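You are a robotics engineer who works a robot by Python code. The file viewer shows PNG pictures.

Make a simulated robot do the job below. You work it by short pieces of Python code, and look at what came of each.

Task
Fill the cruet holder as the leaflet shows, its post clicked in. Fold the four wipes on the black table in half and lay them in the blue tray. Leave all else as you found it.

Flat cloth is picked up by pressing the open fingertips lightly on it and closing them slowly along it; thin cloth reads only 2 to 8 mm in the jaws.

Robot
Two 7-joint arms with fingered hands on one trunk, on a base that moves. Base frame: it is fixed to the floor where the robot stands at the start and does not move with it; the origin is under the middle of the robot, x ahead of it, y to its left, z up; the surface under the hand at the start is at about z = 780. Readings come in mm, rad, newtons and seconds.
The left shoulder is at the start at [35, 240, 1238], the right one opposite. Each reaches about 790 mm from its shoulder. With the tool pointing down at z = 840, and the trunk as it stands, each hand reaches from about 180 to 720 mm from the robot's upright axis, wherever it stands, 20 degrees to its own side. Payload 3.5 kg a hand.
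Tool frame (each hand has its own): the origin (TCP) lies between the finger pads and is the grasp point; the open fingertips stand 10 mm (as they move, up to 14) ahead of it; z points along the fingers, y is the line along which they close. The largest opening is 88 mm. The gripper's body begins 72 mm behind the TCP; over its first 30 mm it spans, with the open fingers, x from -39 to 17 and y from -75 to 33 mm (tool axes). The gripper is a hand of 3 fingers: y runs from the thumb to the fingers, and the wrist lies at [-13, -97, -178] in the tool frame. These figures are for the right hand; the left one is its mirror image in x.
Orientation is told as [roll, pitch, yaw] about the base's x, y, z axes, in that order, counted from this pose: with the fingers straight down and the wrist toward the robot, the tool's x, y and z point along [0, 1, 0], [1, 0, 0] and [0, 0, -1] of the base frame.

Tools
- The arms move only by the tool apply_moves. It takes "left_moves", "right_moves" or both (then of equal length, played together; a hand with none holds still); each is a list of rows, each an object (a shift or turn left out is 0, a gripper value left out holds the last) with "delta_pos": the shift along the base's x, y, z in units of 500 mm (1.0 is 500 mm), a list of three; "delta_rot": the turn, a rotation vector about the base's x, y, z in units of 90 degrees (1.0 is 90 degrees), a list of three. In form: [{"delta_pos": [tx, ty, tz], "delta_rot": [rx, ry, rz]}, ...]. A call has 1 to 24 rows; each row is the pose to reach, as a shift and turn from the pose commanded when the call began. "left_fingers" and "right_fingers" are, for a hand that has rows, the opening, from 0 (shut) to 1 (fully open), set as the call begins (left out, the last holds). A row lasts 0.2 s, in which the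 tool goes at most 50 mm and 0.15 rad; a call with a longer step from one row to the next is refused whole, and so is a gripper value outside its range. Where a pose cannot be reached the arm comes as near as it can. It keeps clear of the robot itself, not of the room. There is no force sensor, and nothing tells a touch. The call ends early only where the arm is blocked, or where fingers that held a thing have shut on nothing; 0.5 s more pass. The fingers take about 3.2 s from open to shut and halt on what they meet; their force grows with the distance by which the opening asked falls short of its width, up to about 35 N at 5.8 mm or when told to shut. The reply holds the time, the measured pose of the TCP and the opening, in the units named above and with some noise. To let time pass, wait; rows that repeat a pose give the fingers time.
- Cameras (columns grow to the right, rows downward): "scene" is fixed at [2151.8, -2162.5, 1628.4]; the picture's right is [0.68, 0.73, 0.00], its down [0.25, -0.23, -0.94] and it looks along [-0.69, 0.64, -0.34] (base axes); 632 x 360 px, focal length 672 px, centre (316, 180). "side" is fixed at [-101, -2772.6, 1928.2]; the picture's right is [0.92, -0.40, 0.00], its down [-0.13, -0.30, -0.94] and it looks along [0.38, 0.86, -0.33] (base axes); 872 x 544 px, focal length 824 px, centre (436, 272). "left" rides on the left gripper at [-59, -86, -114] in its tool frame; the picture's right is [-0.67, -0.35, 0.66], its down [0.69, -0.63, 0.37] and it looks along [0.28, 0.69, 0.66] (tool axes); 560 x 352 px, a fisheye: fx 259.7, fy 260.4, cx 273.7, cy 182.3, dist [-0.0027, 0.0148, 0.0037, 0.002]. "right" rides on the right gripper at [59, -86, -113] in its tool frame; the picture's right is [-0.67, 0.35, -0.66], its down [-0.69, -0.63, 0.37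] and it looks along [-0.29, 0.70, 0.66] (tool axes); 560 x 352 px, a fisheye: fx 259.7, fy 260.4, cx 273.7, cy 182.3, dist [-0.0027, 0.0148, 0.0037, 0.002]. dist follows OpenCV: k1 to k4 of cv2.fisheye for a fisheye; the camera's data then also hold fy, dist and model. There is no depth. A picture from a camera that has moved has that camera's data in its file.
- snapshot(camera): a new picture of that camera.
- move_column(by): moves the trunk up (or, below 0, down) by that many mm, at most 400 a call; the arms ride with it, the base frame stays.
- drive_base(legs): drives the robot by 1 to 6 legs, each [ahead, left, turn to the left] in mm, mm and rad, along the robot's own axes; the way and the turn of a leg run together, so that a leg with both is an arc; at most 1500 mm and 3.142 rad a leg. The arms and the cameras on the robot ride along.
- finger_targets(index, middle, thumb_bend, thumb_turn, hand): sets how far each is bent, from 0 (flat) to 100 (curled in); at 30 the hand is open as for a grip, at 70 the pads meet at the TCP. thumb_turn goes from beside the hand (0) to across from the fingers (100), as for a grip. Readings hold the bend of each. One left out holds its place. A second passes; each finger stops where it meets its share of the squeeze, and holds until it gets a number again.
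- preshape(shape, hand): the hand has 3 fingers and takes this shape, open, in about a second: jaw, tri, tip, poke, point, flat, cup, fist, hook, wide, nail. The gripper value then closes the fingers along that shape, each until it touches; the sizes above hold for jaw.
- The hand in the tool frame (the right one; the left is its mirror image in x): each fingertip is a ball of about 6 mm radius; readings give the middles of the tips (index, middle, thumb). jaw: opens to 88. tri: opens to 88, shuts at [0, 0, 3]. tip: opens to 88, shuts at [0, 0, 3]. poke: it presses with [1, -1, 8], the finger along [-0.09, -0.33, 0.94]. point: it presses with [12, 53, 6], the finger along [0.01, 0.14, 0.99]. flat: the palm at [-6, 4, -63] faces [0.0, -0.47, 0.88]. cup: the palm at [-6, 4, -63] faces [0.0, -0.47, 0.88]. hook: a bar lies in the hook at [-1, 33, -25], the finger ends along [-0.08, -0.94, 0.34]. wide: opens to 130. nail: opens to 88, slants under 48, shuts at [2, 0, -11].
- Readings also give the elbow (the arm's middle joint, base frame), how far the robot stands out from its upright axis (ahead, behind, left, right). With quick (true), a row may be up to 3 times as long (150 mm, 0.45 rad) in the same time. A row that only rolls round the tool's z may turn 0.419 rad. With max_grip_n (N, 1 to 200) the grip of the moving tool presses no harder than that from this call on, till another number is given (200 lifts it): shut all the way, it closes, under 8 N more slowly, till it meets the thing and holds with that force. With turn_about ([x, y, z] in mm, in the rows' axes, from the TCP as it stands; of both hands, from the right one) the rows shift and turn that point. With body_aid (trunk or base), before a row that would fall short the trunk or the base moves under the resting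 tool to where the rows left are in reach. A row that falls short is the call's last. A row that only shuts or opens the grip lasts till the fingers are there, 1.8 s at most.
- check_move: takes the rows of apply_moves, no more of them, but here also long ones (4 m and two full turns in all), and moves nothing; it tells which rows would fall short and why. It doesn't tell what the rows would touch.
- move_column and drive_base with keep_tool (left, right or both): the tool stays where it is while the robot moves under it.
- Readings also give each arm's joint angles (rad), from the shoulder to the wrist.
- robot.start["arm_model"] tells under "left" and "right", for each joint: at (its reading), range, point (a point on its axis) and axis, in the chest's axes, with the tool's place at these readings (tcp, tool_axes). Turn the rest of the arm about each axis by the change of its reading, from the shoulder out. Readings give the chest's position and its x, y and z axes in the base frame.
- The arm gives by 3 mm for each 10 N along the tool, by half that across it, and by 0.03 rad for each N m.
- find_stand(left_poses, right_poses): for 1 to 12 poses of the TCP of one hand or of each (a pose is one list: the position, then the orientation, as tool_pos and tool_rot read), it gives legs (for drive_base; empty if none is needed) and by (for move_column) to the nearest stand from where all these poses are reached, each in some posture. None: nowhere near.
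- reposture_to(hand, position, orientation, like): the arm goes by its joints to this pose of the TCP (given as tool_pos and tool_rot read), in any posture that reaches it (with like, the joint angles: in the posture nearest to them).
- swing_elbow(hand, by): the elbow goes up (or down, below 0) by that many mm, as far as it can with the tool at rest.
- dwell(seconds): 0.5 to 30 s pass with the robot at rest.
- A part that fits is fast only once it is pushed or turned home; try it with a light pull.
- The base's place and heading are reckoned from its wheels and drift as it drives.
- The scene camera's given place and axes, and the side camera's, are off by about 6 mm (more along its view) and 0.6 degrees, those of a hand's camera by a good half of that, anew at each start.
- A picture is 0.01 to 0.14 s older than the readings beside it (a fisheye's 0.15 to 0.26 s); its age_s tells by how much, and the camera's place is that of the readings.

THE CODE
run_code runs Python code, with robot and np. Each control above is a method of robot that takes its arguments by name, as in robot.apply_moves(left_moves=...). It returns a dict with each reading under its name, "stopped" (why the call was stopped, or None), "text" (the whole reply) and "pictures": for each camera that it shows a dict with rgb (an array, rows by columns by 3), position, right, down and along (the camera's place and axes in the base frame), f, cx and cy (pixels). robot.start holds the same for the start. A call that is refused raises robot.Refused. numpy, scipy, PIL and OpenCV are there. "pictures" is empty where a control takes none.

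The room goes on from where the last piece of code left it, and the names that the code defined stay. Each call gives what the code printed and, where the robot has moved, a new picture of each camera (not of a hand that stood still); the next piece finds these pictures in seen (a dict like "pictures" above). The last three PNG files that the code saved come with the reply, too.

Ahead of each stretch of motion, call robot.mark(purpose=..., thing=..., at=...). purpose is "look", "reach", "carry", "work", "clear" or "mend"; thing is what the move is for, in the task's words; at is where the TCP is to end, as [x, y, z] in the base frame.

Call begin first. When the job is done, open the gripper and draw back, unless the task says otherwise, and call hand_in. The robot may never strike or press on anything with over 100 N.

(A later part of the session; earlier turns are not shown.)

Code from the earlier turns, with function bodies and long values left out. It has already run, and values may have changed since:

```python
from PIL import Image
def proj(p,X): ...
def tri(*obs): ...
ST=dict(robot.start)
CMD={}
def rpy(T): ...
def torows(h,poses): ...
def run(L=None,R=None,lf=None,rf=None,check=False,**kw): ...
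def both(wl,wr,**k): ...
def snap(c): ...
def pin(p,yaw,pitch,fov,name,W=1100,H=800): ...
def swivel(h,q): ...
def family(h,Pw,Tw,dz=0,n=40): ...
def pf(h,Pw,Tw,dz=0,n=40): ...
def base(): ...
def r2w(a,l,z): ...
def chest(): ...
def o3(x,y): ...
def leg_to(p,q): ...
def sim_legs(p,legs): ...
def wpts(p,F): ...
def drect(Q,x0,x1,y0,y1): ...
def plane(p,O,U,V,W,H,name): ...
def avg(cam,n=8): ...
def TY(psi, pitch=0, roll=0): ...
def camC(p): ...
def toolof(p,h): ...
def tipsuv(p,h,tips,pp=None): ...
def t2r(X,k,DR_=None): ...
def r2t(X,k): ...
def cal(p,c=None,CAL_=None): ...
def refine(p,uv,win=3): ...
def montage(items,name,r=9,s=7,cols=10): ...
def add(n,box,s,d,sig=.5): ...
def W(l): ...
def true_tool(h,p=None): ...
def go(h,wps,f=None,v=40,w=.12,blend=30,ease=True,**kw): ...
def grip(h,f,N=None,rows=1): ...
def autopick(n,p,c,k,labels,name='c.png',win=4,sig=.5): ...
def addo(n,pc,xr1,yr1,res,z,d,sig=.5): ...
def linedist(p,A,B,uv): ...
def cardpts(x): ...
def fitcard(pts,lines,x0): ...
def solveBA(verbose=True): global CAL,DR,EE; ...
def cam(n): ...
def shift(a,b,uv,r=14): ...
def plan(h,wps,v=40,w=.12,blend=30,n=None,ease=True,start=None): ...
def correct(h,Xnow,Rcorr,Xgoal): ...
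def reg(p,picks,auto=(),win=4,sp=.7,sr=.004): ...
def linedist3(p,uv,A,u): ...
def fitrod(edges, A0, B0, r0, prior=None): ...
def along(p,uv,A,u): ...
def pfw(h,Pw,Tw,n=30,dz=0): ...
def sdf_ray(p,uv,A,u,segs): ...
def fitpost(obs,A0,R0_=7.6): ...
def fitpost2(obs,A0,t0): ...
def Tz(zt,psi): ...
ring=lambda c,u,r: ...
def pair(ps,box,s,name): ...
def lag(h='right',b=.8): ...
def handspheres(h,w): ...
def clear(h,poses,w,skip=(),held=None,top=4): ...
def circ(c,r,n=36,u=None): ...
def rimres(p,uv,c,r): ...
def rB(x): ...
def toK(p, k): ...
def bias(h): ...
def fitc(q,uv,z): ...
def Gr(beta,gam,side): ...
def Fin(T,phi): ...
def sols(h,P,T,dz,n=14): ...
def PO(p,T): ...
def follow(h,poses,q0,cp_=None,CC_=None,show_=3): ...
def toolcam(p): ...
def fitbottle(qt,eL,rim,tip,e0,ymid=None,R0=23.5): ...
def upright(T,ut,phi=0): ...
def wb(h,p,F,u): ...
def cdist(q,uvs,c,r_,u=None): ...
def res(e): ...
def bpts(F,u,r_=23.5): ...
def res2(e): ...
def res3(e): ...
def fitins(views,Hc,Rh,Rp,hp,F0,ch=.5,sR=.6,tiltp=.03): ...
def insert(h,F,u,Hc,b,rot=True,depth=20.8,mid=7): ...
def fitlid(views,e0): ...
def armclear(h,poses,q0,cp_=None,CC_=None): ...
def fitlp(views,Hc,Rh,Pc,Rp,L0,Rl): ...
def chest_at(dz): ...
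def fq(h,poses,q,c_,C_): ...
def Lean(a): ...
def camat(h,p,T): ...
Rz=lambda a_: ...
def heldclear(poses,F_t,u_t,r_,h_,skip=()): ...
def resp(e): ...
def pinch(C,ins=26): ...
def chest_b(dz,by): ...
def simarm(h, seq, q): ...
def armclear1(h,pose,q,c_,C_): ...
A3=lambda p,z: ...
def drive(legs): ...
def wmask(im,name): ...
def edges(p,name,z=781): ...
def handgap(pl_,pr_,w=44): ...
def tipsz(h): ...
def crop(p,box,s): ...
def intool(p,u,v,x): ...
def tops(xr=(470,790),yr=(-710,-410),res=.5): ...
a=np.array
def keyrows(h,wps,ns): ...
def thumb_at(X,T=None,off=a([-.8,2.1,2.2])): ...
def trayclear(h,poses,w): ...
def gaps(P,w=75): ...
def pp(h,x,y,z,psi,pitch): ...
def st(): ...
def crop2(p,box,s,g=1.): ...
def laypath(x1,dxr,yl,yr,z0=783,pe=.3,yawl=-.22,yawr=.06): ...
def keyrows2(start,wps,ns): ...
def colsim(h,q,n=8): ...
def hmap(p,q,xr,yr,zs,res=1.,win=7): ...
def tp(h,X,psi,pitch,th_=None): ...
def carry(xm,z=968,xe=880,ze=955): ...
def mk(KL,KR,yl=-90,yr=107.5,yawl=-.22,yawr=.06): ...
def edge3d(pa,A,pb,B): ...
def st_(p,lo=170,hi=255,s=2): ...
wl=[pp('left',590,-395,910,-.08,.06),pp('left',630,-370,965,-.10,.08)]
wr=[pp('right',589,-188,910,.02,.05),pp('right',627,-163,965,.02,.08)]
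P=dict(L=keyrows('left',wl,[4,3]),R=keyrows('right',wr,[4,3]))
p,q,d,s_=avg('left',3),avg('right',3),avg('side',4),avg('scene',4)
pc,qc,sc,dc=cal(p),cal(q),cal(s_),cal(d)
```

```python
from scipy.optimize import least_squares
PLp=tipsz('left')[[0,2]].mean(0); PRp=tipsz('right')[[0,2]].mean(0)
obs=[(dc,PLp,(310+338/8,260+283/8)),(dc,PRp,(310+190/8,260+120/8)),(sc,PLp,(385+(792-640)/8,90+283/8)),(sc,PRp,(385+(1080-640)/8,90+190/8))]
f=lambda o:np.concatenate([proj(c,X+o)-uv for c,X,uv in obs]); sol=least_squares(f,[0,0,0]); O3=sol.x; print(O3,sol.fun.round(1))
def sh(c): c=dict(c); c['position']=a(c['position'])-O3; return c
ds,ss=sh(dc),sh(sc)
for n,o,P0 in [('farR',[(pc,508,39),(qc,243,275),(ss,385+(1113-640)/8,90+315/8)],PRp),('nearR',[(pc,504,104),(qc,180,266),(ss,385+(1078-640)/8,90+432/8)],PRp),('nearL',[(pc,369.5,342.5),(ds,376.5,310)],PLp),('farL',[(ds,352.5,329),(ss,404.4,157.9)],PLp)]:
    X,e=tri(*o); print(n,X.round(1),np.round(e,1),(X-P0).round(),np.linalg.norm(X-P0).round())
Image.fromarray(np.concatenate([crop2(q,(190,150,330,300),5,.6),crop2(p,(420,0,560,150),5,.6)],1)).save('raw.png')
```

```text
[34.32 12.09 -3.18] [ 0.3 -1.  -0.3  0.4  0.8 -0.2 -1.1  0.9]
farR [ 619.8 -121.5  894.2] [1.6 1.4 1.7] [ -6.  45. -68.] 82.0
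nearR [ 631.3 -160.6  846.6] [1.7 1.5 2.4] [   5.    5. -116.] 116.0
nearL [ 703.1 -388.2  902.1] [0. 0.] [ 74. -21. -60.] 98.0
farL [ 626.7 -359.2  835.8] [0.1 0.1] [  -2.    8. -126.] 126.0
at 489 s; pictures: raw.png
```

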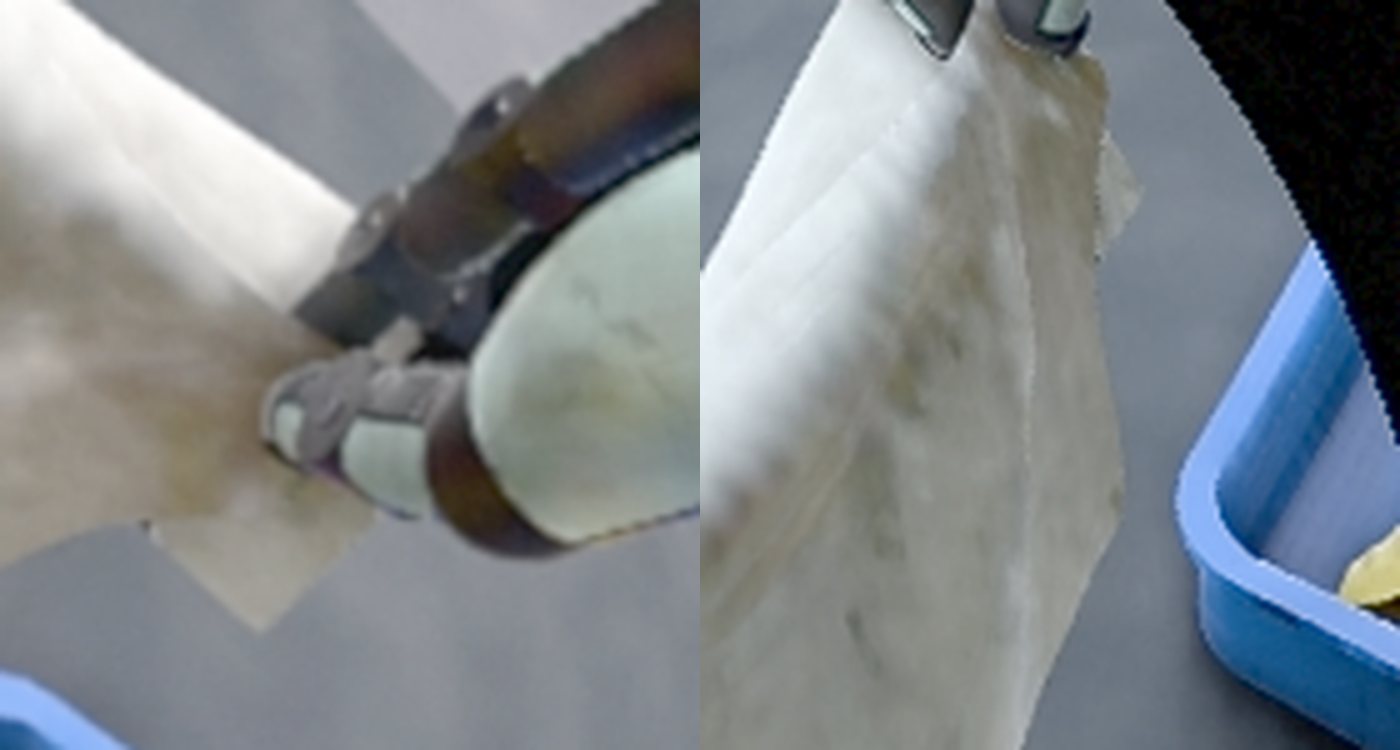

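```python
Ks=[((700,925),(762,925)),((702,908),(762,908)),((722,895),(758,895)),((744,876),(746,878)),((762,858),(742,858)),((772,838),(752,838)),((772,815),(766,815)),((770,797),(770,800))]
wl=[];wr=[]
for (xl,zl),(xr,zr) in Ks:
    dy=np.sqrt(206.5**2-(xl-xr)**2); tw=np.arctan2(xl-xr,dy)*.6
    wl.append(pp('left',xl,-365-dy/2,zl,-.08+tw,.05)); wr.append(pp('right',xr,-365+dy/2,zr,.02+tw,.05))
ns=[5,1,2,2,2,2,2,2]
P=dict(L=keyrows('left',wl,ns),R=keyrows('right',wr,ns)); print(gaps(P,20),[round(float(np.linalg.norm(l[0]-r[0]))) for l,r in zip(P['L'],P['R'])])
cp,CC=chest(); follow('left',P['L'],ST['left_joint angles'],show_=4); follow('right',P['R'],ST['right_joint angles'],show_=4)
clear('left',P['L'],20); armclear('left',P['L'],ST['left_joint angles']); trayclear('right',P['R'],20)
r=run(**P,check=True); PP=P
```

```text
[40, 39, 38, 39, 41, 41, 40, 40, 39, 39, 39, 40, 40, 40, 39, 39, 39, 40] [206, 205, 205, 205, 207, 207, 207, 207, 206, 207, 207, 207, 207, 207, 207, 207, 207, 207]
0 [ 1.55  0.84 -1.41  1.58  1.25 -1.2   1.5 ] 0.0 0.0 dq 0.08 sw 100 [ 924. -638. 1175.]
4 [ 1.41  1.13 -1.42  1.84  1.18 -1.01  1.32] 0.0 0.0 dq 0.07 sw 101 [ 978. -714. 1171.]
8 [ 1.31  1.12 -1.43  1.96  1.   -1.14  1.64] 0.0 0.0 dq 0.11 sw 101 [ 985. -720. 1148.]
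12 [ 1.21  1.1  -1.45  2.04  0.87 -1.3   1.9 ] 0.2 0.0 dq 0.03 sw 100 [ 991. -721. 1121.]
16 [ 1.13  1.05 -1.48  1.97  0.73 -1.19  1.86] 0.2 0.0 dq 0.03 sw 100 [ 994. -718. 1098.]
17 [ 1.12  1.04 -1.49  1.95  0.71 -1.17  1.85] 0.2 0.0 dq 0.03 sw 100 [ 994. -717. 1093.]
0 [ 1.45  0.81 -1.25  1.65  1.24 -1.48  1.72] 0.0 0.0 dq 0.17 sw 92 [ 902.   82. 1149.]
4 [ 1.5   0.59 -1.38  1.86  1.37 -1.94  2.41] 0.0 0.0 dq 0.17 sw 95 [ 884.   18. 1137.]
8 [ 1.4   0.6  -1.4   1.83  1.17 -1.73  2.19] 0.0 0.0 dq 0.09 sw 93 [ 891.   31. 1110.]
12 [ 1.33  0.6  -1.43  1.77  1.01 -1.54  2.01] 0.2 0.0 dq 0.03 sw 93 [ 898.   38. 1089.]
16 [ 1.25  0.56 -1.48  1.76  0.92 -1.59  2.13] 0.1 0.0 dq 0.02 sw 91 [ 906.   32. 1061.]
17 [ 1.24  0.55 -1.48  1.75  0.91 -1.59  2.14] 0.1 0.0 dq 0.02 sw 91 [ 908.   31. 1056.]
left clearance [('browncap', (262, 17, 37)), ('brown', (265, 17, 37)), ('bpot', (274, 17, 37)), ('blid', (284, 17, 37))]
left arm [('table', (141, 17, 15)), ('browncap', (153, 17, 7)), ('knob', (161, 17, 7)), ('blid', (173, 17, 7))] elbow [ 994. -717. 1093.] [ 1.12  1.04 -1.49  1.95  0.71 -1.17  1.85]
right tray wall (94, 17, [-18.0, 8.0, -75.0, 18.0])
every row is in reach
left fingertips at the last pose, as now bent (base frame): [[764.0, -464.0, 795.0], [765.0, -478.0, 795.0], [775.0, -468.0, 795.0]]
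right fingertips at the last pose, as now bent (base frame): [[763.0, -267.0, 798.0], [767.0, -253.0, 799.0], [775.0, -263.0, 798.0]]
at 489 s; pictures: scene, side
```

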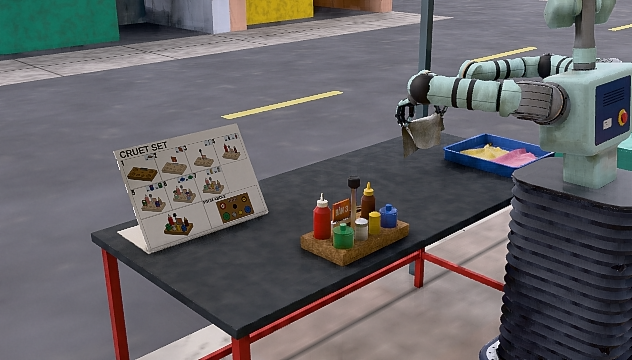

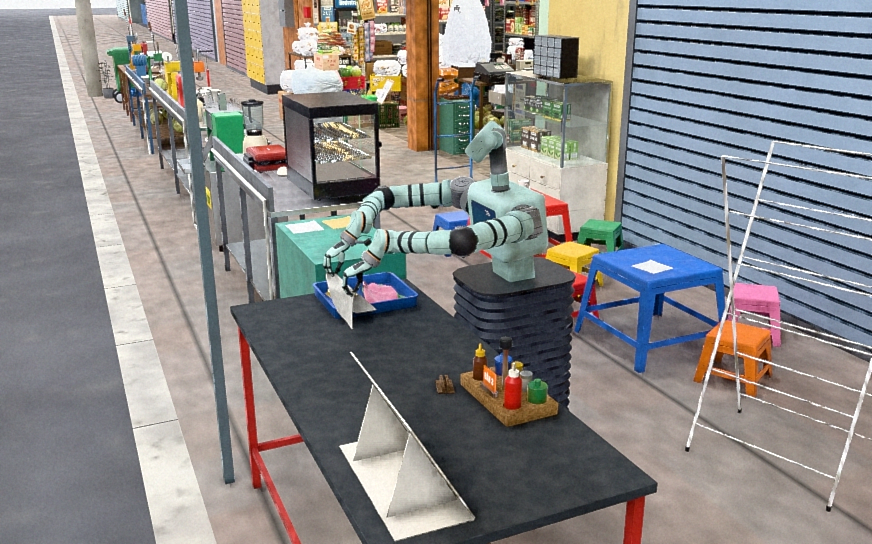

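```python
robot.mark(purpose='mend',thing='white wipe',at=[float(v) for v in PP['L'][-1][0]])
run(L=PP['L'][:12],R=PP['R'][:12]); st()
p,q=tops((600,920),(-520,-200),0.5)
d,s_=avg('side',4),avg('scene',4)
Image.fromarray(np.concatenate([crop2(d,(340,280,440,380),6),crop2(s_,(380,125,480,225),6,.8)],1)).save('ds.png')
```

```text
left [761.6, -468.6, 857.3] pitch 0.056 w 0.0 lag -0.7 tips z [855.6 856.3 855.8] [[-5.0, 6.2, 2.1], [8.5, 3.3, 1.2], [-1.0, -5.0, 1.2]]
right [742.7, -262.4, 858.3] pitch 0.051 w 0.0 lag 0.3 tips z [855.9 857.5 856. ] [[4.6, 7.3, 2.8], [-8.9, 3.2, 0.9], [1.5, -5.0, 2.1]]
at 492 s; pictures: scene, right, left, side, h.png, ds.png
```

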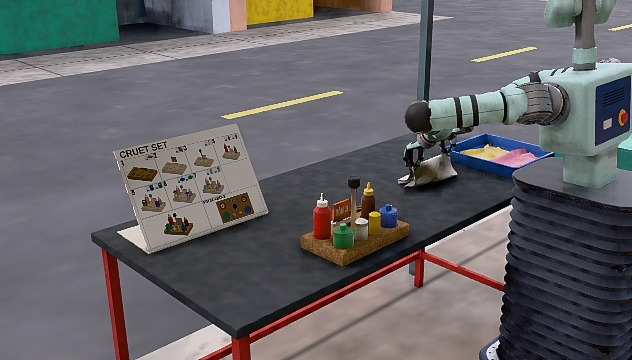

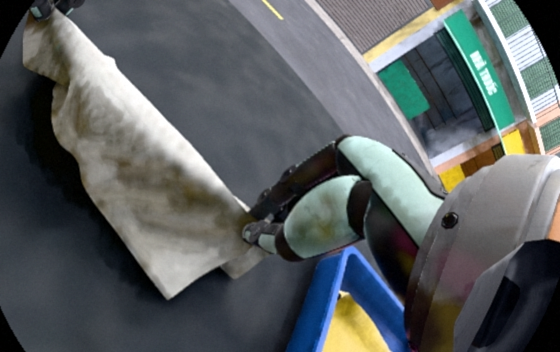

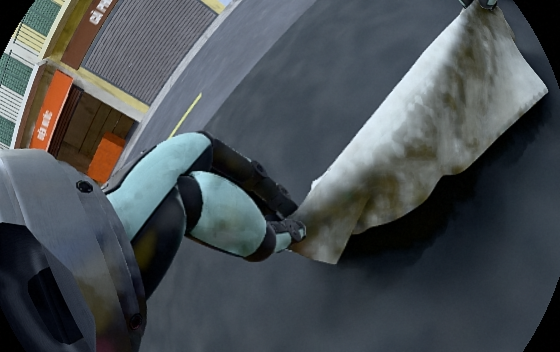

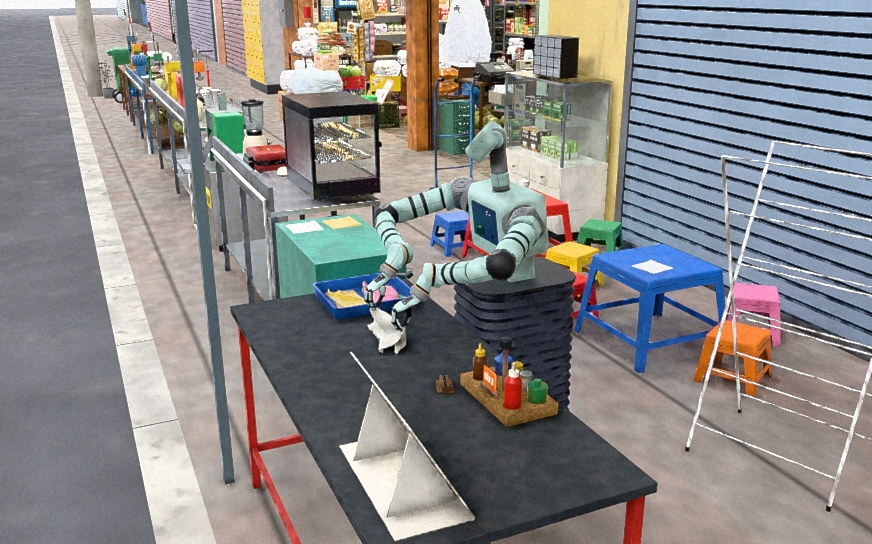

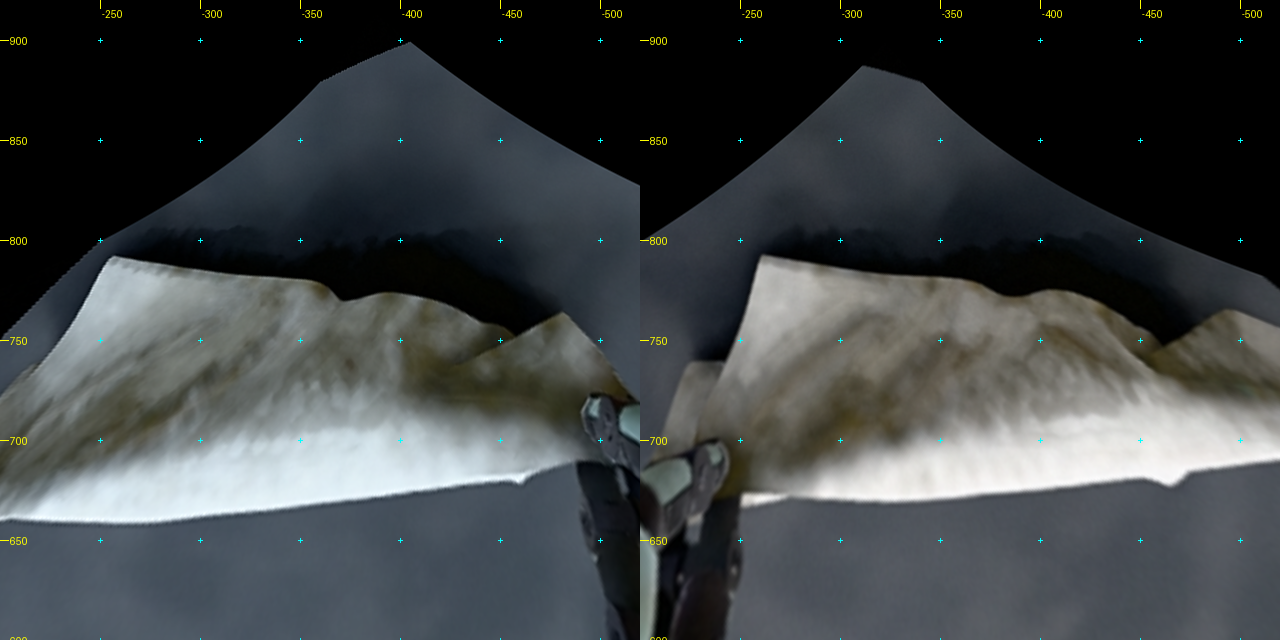

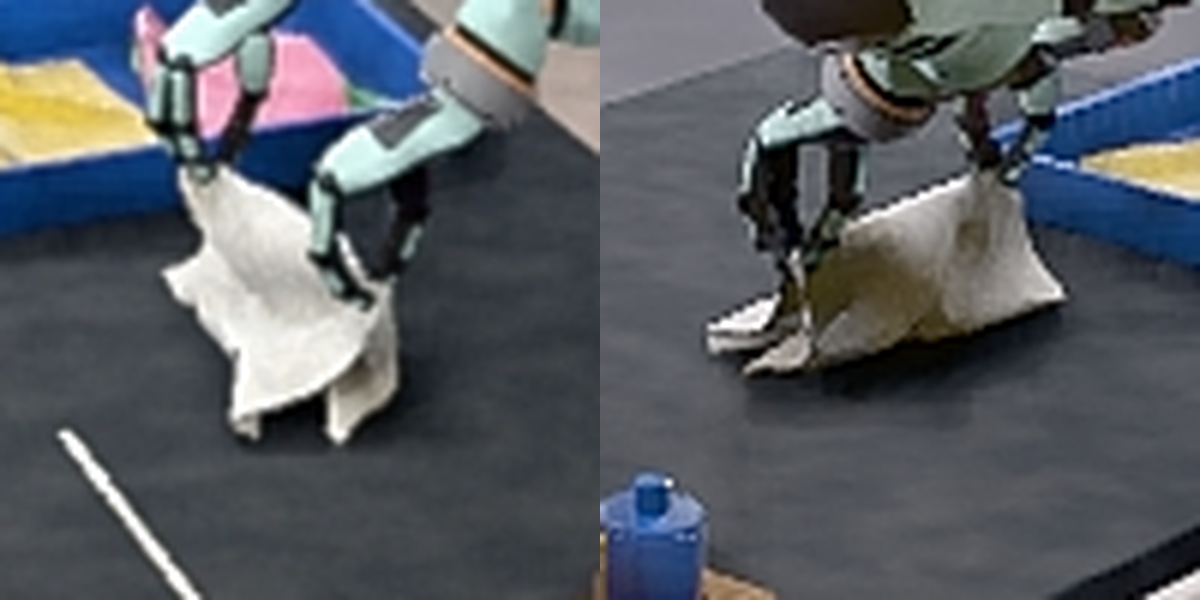

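```python
L=keyrows('left',[pp('left',760,-467,890,-.05,.05)],[3]); R=keyrows('right',[pp('right',742,-262.5,864,.06,.05)],[3])
robot.mark(purpose='mend',thing='white wipe',at=[float(v) for v in L[-1][0]])
run(L=L,R=R); st()
p,q=tops((600,920),(-520,-200),0.5)
d,s_=avg('side',4),avg('scene',4)
Image.fromarray(np.concatenate([crop2(d,(340,280,440,380),6),crop2(s_,(380,125,480,225),6,.8)],1)).save('ds.png')
```

```text
left [759.6, -467.7, 889.8] pitch 0.056 w 0.0 lag -0.2 tips z [888.1 888.8 888.3] [[-5.0, 6.2, 2.1], [8.5, 3.3, 1.2], [-1.0, -5.0, 1.2]]
right [742.8, -262.9, 864.2] pitch 0.049 w 0.0 lag 0.2 tips z [861.8 863.4 861.9] [[4.6, 7.3, 2.8], [-8.9, 3.2, 0.9], [1.5, -5.0, 2.1]]
at 493 s; pictures: scene, right, left, side, h.png, ds.png
```

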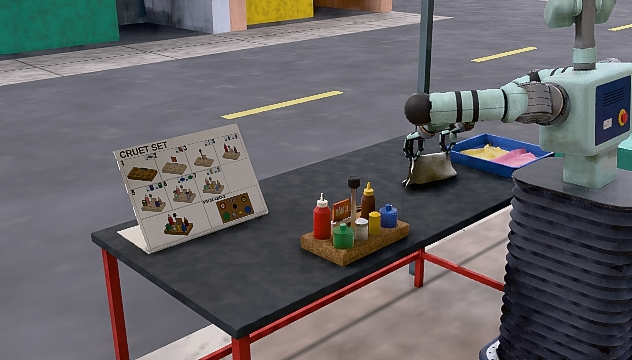

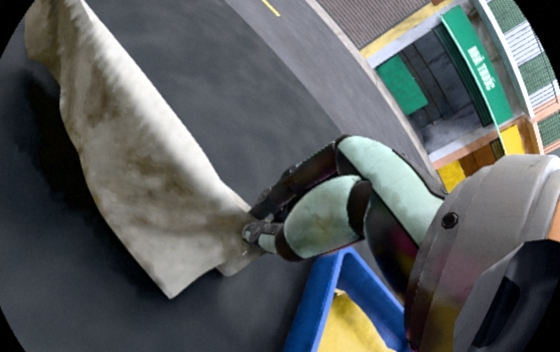

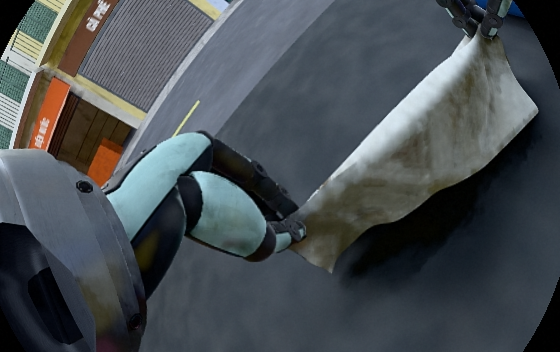

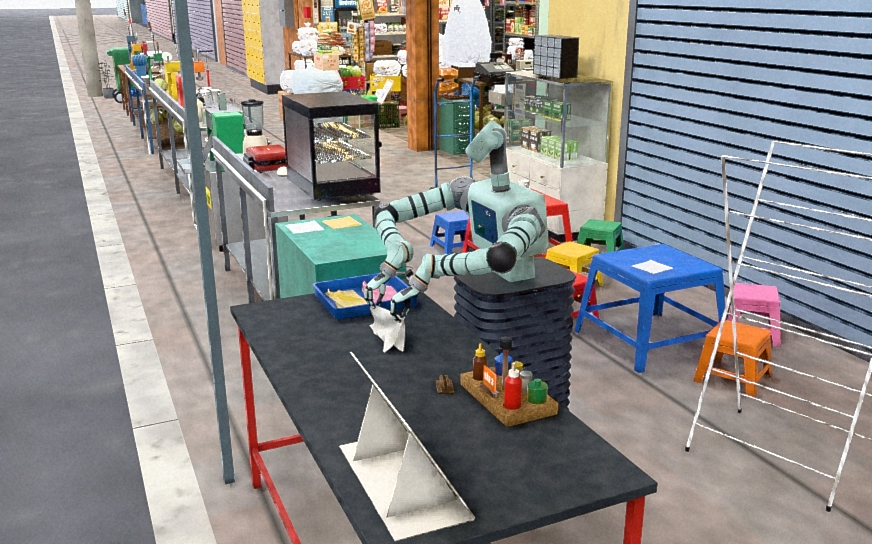

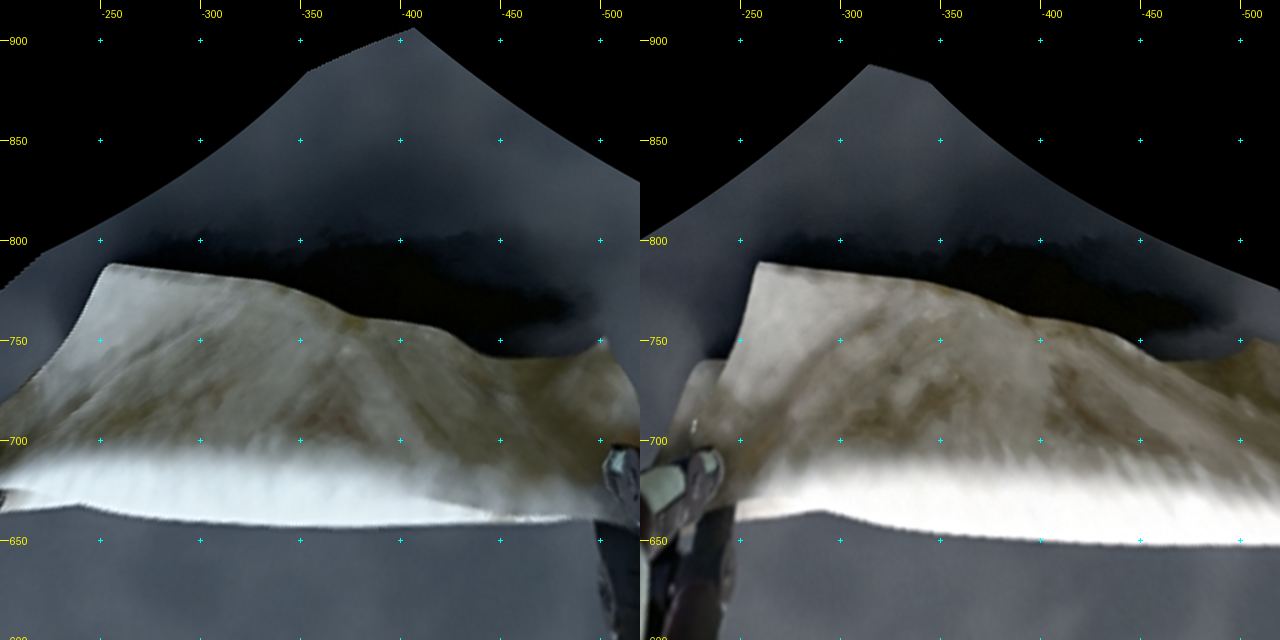

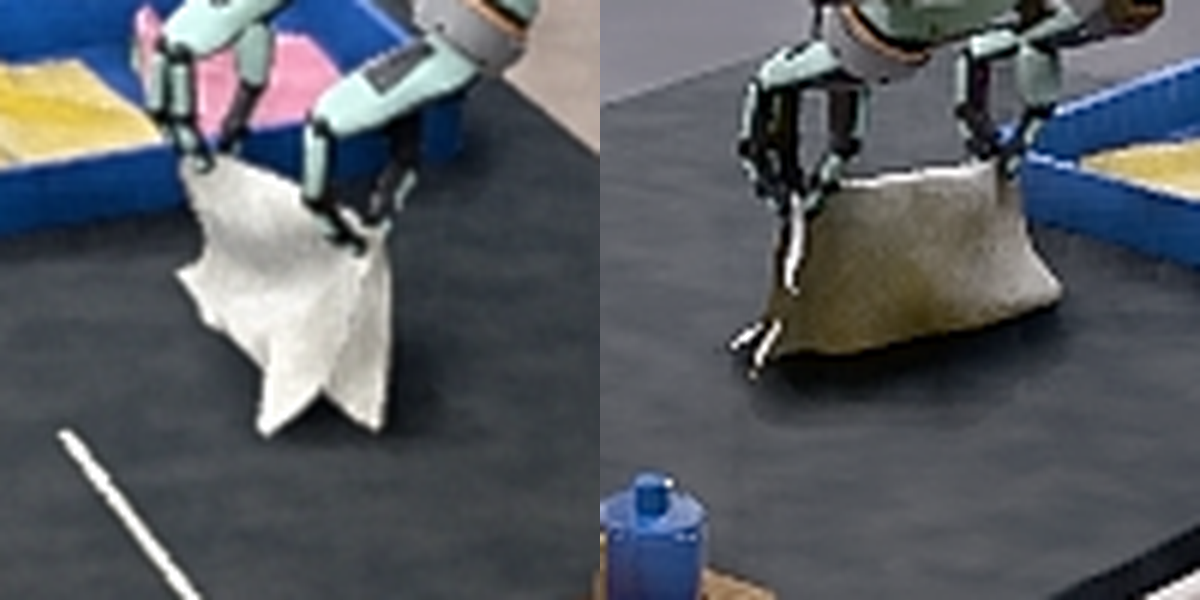

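```python
wl=[pp('left',732,-467,887,-.08,.05),pp('left',718,-467,872,-.1,.05),pp('left',716,-467,850,-.1,.05)]
wr=[pp('right',736,-261.5,864,.02,.05),pp('right',730,-261,856,0,.05),pp('right',730,-261,842,0,.05)]
P=dict(L=keyrows('left',wl,[3,2,2]),R=keyrows('right',wr,[3,2,2])); print(gaps(P,20))
robot.mark(purpose='mend',thing='white wipe',at=[float(v) for v in P['L'][-1][0]])
run(**P); st()
p,q=tops((580,900),(-520,-200),0.5)
d,s_=avg('side',4),avg('scene',4)
Image.fromarray(np.concatenate([crop2(d,(330,280,430,380),6),crop2(s_,(380,125,480,225),6,.8)],1)).save('ds.png')
```

```text
[41, 41, 41, 40, 40, 40, 40]
left [715.5, -468.0, 849.3] pitch 0.058 w 0.0 lag -0.7 tips z [847.6 848.3 847.8] [[-5.0, 6.2, 2.1], [8.5, 3.3, 1.2], [-1.0, -5.0, 1.2]]
right [730.3, -261.4, 842.1] pitch 0.051 w 0.0 lag 0.1 tips z [839.7 841.4 839.7] [[4.6, 7.3, 2.8], [-8.9, 3.2, 0.9], [1.5, -5.0, 2.1]]
at 496 s; pictures: scene, right, left, side, h.png, ds.png
```

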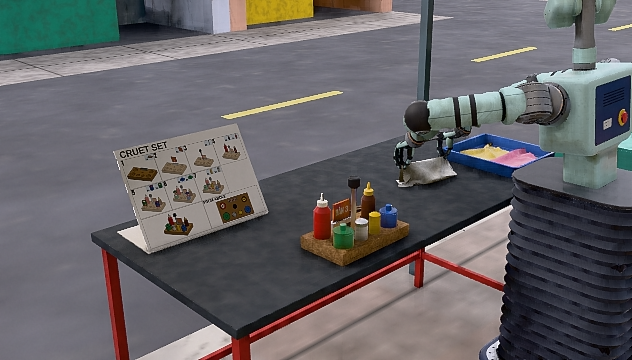

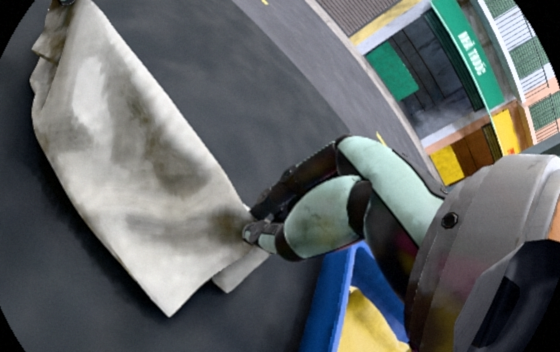

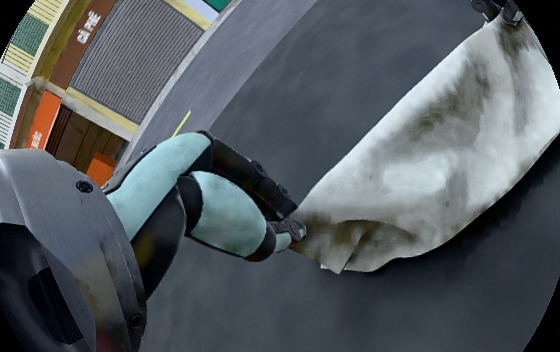

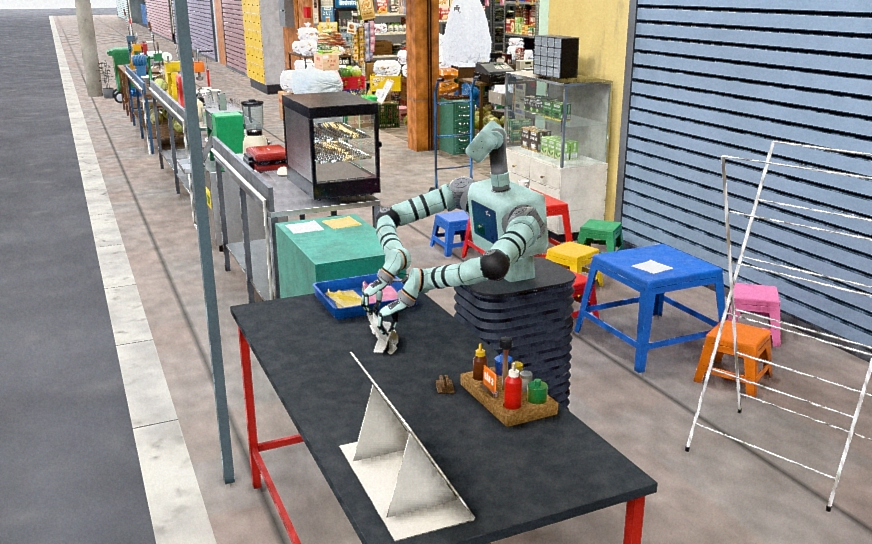

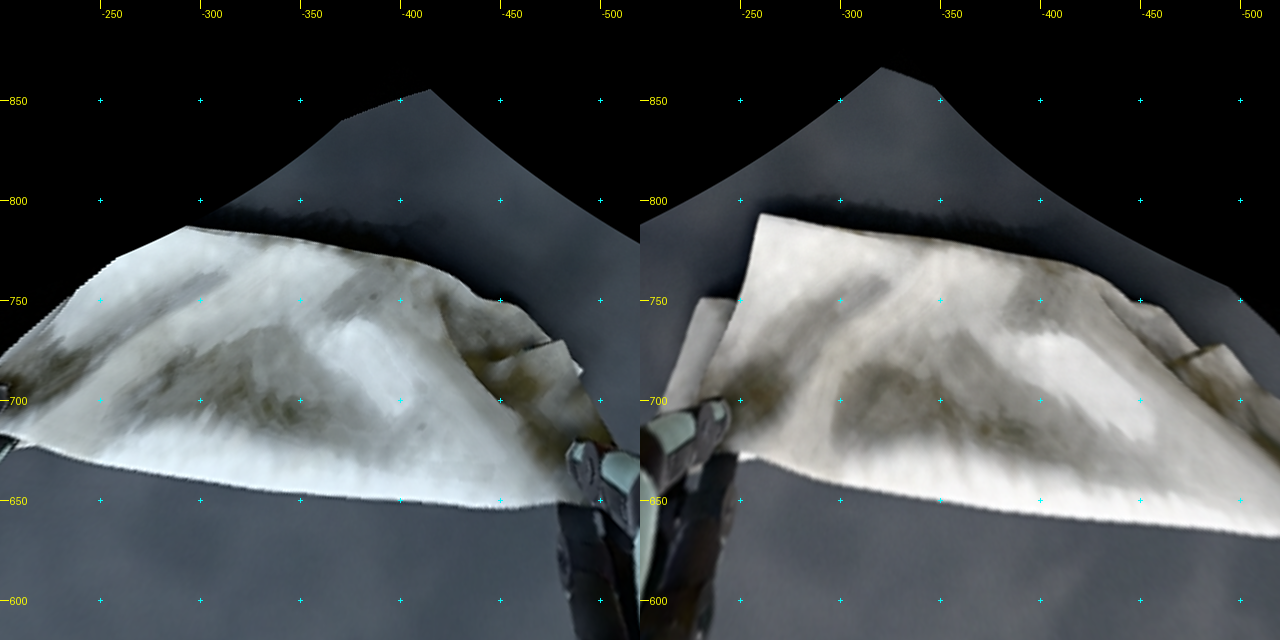

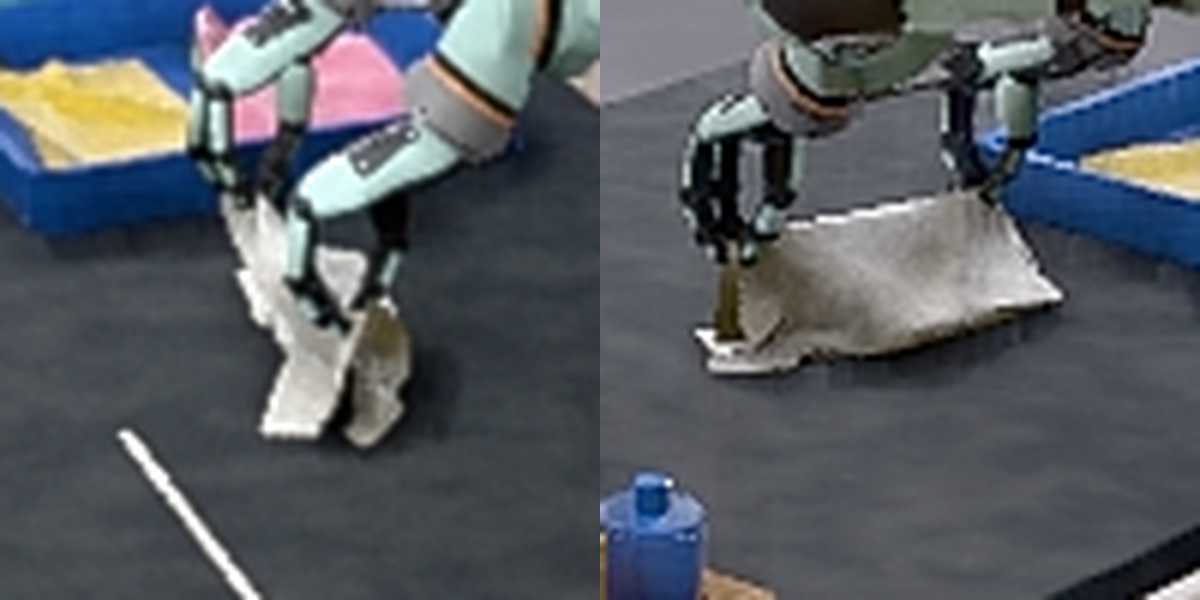

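```python
wl=[pp('left',722,-468,890,-.09,.05),pp('left',720,-469,925,-.08,.05)]
wr=[pp('right',728,-260.5,888,.01,.05),pp('right',725,-259.5,928,.02,.05)]
P=dict(L=keyrows('left',wl,[2,3]),R=keyrows('right',wr,[2,3]))
robot.mark(purpose='mend',thing='white wipe',at=[float(v) for v in P['L'][-1][0]])
run(**P); st()
p,q,d,s_=avg('left',3),avg('right',3),avg('side',4),avg('scene',4)
Image.fromarray(np.concatenate([crop2(p,(0,0,560,352),2,.7),crop2(q,(0,0,560,352),2,.7)],0)).save('raw.png')
Image.fromarray(np.concatenate([crop2(d,(345,280,425,360),8),crop2(s_,(390,115,470,195),8,.7)],1)).save('ds.png')
```

```text
left [720.7, -470.2, 924.8] pitch 0.051 w 0.0 lag -0.2 tips z [923.  923.8 923.3] [[-5.0, 6.2, 2.1], [8.5, 3.3, 1.2], [-1.0, -5.0, 1.2]]
right [725.0, -259.3, 929.0] pitch 0.051 w 0.0 lag 1.0 tips z [926.6 928.3 926.6] [[4.6, 7.3, 2.8], [-8.9, 3.2, 0.9], [1.5, -5.0, 2.1]]
at 498 s; pictures: scene, right, left, side, raw.png, ds.png
```

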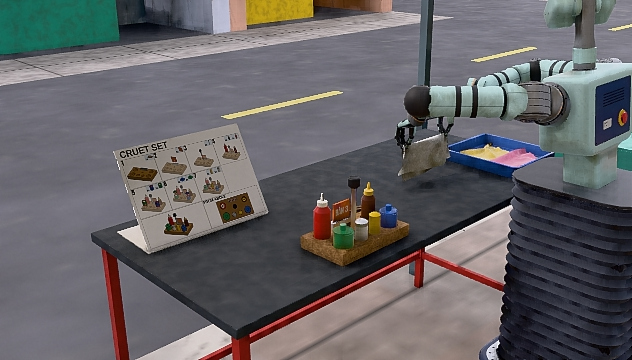

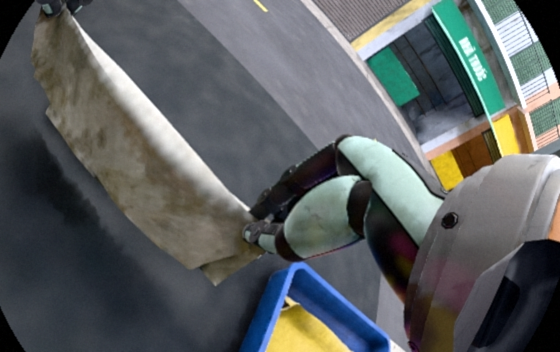

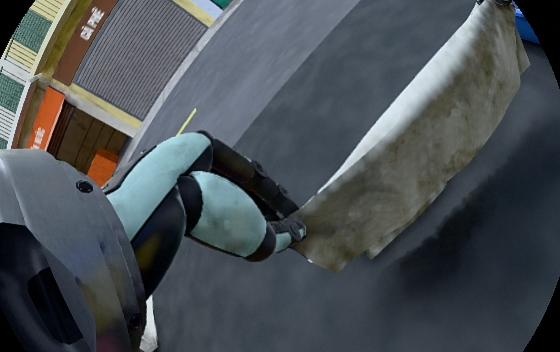

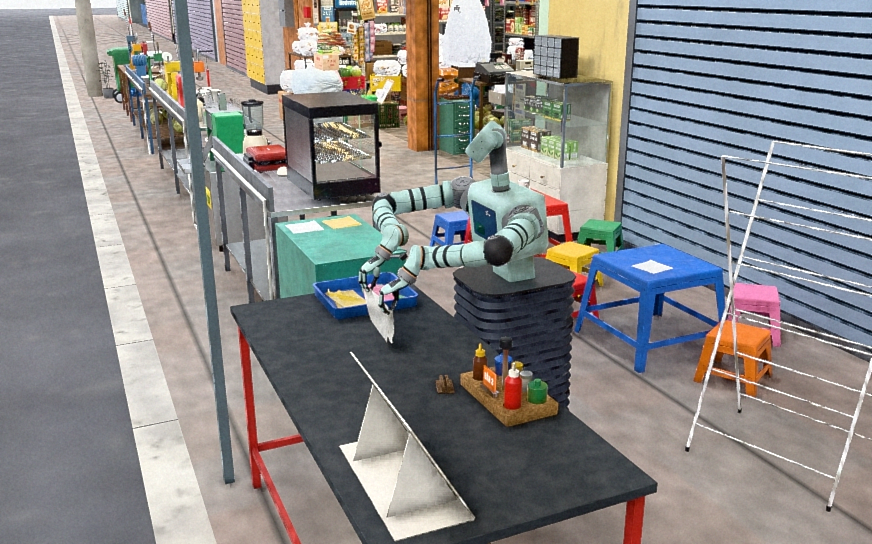

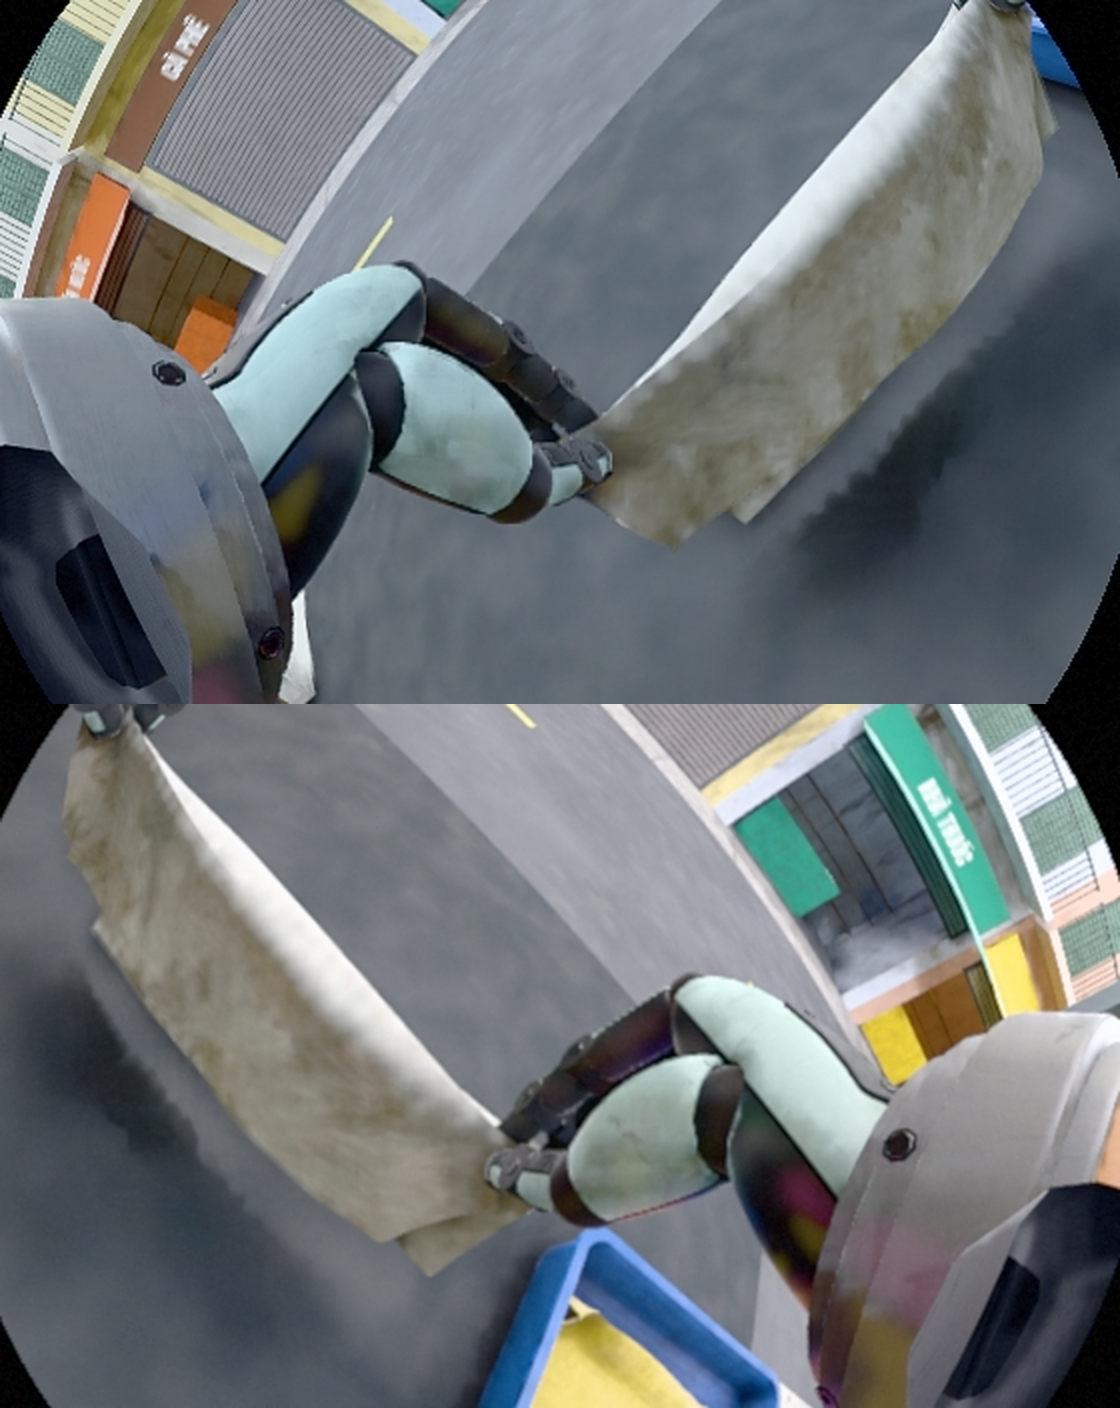

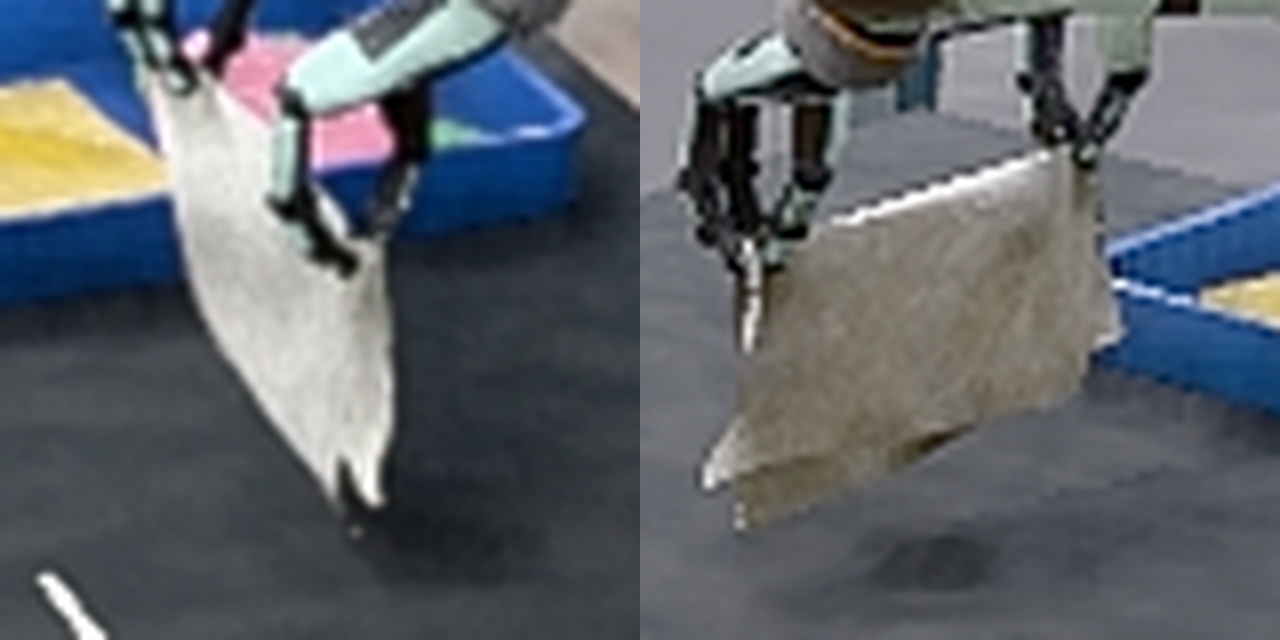

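```python
pc,qc,ss,ds=cal(p),cal(q),sh(cal(s_)),sh(cal(d))
PLp=tipsz('left')[[0,2]].mean(0); PRp=tipsz('right')[[0,2]].mean(0); print(PLp,PRp)
S=lambda u,v:(ss,390+(u-640)/8,115+v/8)
res={}
for n,o,P0 in [('farR',[(pc,528,63.5),(qc,215.5,286),S(1123,335)],PRp),('nearR',[(pc,521,88),(qc,190,269),S(1080,385)],PRp),('nearL',[(pc,338,274),(qc,34,77),S(705,488)],PLp),('farL',[(pc,373,261.5),(qc,46.5,113),S(740,528)],PLp)]:
    X,e=tri(*o); res[n]=X; print(n,X.round(1),np.round(e,1),(X-P0).round(),np.linalg.norm(X-P0).round())
print(np.linalg.norm(res['farR']-res['nearR']),np.linalg.norm(res['farL']-res['nearL']),np.linalg.norm(res['farL']-res['farR']),np.linalg.norm(res['nearL']-res['nearR']))
```

```text
[ 720.17 -467.17  923.18] [ 723.88 -262.41  926.61]
farR [ 731.3 -225.   833.3] [1.9 0.5 1.5] [  7.  37. -93.] 101.0
nearR [ 729.  -247.3  815.8] [3.8 1.9 2.1] [   5.   15. -111.] 112.0
nearL [ 718.4 -496.8  823. ] [2.5 0.7 2.7] [  -2.  -30. -100.] 104.0
farL [ 718.8 -469.   796. ] [5.1 2.  5.4] [  -1.   -2. -127.] 127.0
28.461371125789853 38.709824795206075 247.166652895837 249.8128383008239
at 498 s; pictures: none, as the robot has not moved
```

```python
OL=CMD['left'][0]-a(ST['left_tool_pos']); OR=CMD['right'][0]-a(ST['right_tool_pos']); print(OL,OR)
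Kc=[(725,-430,962,-.09),(755,-170,968,-.2),(762,-112,950,-.22)]
wl=[pp('left',x,y,z,ps,.06) for x,y,z,ps in Kc]; L=plan('left',wl,v=42,blend=40); n=len(L)
R=[pp('right',*(l[0]-OL+a([5+5*(i+1)/n,210,4+10*(i+1)/n])),.02+.02*(i+1)/n,.06) for i,l in enumerate(L)]
KK=[((762,-112,930,.06),(772,98,944,.06),1),((762,-112,918,.06),(772,98,932,.06),1),((757,-106,903,.06),(769,104,917,.06),2),((758,-100,891,.06),(768,110,903,.06),2),
((745,-100,885,.08),(754,110,895,.08),1),((728,-100.5,877,.11),(736,109.5,884,.11),2),((710,-101,862,.15),(718,109,866,.15),2),((692,-101.5,842,.2),(698,108,845,.2),2),((678,-102,826,.25),(683,107.5,828,.25),2),((669,-102,816,.3),(675,107,820,.3),2)]
wl=[pp('left',*k[0][:3],-.22,k[0][3]) for k in KK]; wr=[pp('right',*k[1][:3],.04,k[1][3]) for k in KK]; ns=[k[2] for k in KK]
P2=dict(L=keyrows2(L[-1],wl,ns),R=keyrows2(R[-1],wr,ns)); P1=dict(L=L,R=R)
P=dict(L=L+P2['L'],R=R+P2['R']); print(n,gaps(P,20))
cp,CC=chest(); follow('left',P['L'],ST['left_joint angles'],show_=5); follow('right',P['R'],ST['right_joint angles'],show_=5)
trayclear('left',P['L'],30); trayclear('right',P['R'],30)
r=run(**P,check=True)
```

```text
[-0.12  1.21 -1.12] [-0.39  0.5   0.08]
11 [43, 44, 46, 48, 50, 52, 54, 57, 58, 59, 60, 60, 60, 60, 60, 60, 60, 60, 60, 61, 61, 61, 62, 62, 63, 63, 64, 64]
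0 [ 1.44  1.11 -1.4   1.96  1.18 -1.28  1.68] 0.0 0.0 dq 0.07 sw 100 [ 974. -709. 1175.]
5 [ 1.64  0.59 -1.42  1.79  1.32 -1.58  1.98] 0.0 0.0 dq 0.12 sw 101 [ 899. -560. 1178.]
10 [ 1.72  0.14 -1.42  1.37  1.31 -1.57  1.96] 0.1 0.0 dq 0.02 sw 101 [ 904. -425. 1162.]
15 [ 1.64  0.06 -1.48  1.25  1.2  -1.47  1.93] 0.1 0.0 dq 0.02 sw 100 [ 912. -410. 1130.]
20 [ 1.59 -0.01 -1.53  1.05  1.05 -1.29  1.84] 0.0 0.0 dq 0.05 sw 101 [ 920. -397. 1111.]
25 [ 1.52 -0.13 -1.63  0.76  0.83 -1.04  1.81] 0.0 0.0 dq 0.06 sw 103 [ 940. -373. 1080.]
27 [ 1.49 -0.17 -1.66  0.67  0.75 -0.97  1.84] 0.0 0.0 dq 0.05 sw 104 [ 948. -364. 1071.]
0 [ 1.48  0.73 -1.33  1.85  1.27 -1.67  2.01] 0.0 0.0 dq 0.08 sw 94 [ 894.   56. 1148.]
5 [ 1.29  1.39 -1.2   2.17  1.27 -1.32  1.62] 0.0 0.0 dq 0.14 sw 97 [1011.  215. 1191.]
10 [ 1.1   1.77 -1.21  2.1   1.29 -0.79  1.12] 0.0 0.0 dq 0.02 sw 107 [1112.  254. 1231.]
15 [ 1.    1.7  -1.25  2.03  1.08 -0.69  1.19] 0.1 0.0 dq 0.02 sw 109 [1099.  255. 1208.]
20 [ 0.94  1.54 -1.24  1.85  0.89 -0.61  1.24] 0.0 0.0 dq 0.06 sw 107 [1071.  248. 1171.]
25 [ 0.81  1.34 -1.13  1.64  0.56 -0.5   1.35] 0.0 0.0 dq 0.07 sw 102 [1050.  234. 1112.]
27 [ 0.74  1.29 -1.06  1.6   0.43 -0.48  1.4 ] 0.0 0.0 dq 0.06 sw 99 [1053.  231. 1094.]
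left tray wall (6, 27, [9.0, 25.0, -6.0, 7.0])
right tray wall (21, 27, [-9.0, 25.0, -6.0, 7.0])
every row is in reach
left fingertips at the last pose, as now bent (base frame): [[663.0, -95.0, 816.0], [662.0, -110.0, 815.0], [673.0, -101.0, 813.0]]
right fingertips at the last pose, as now bent (base frame): [[668.0, 101.0, 818.0], [671.0, 116.0, 819.0], [679.0, 106.0, 816.0]]
at 498 s; pictures: scene, side
```

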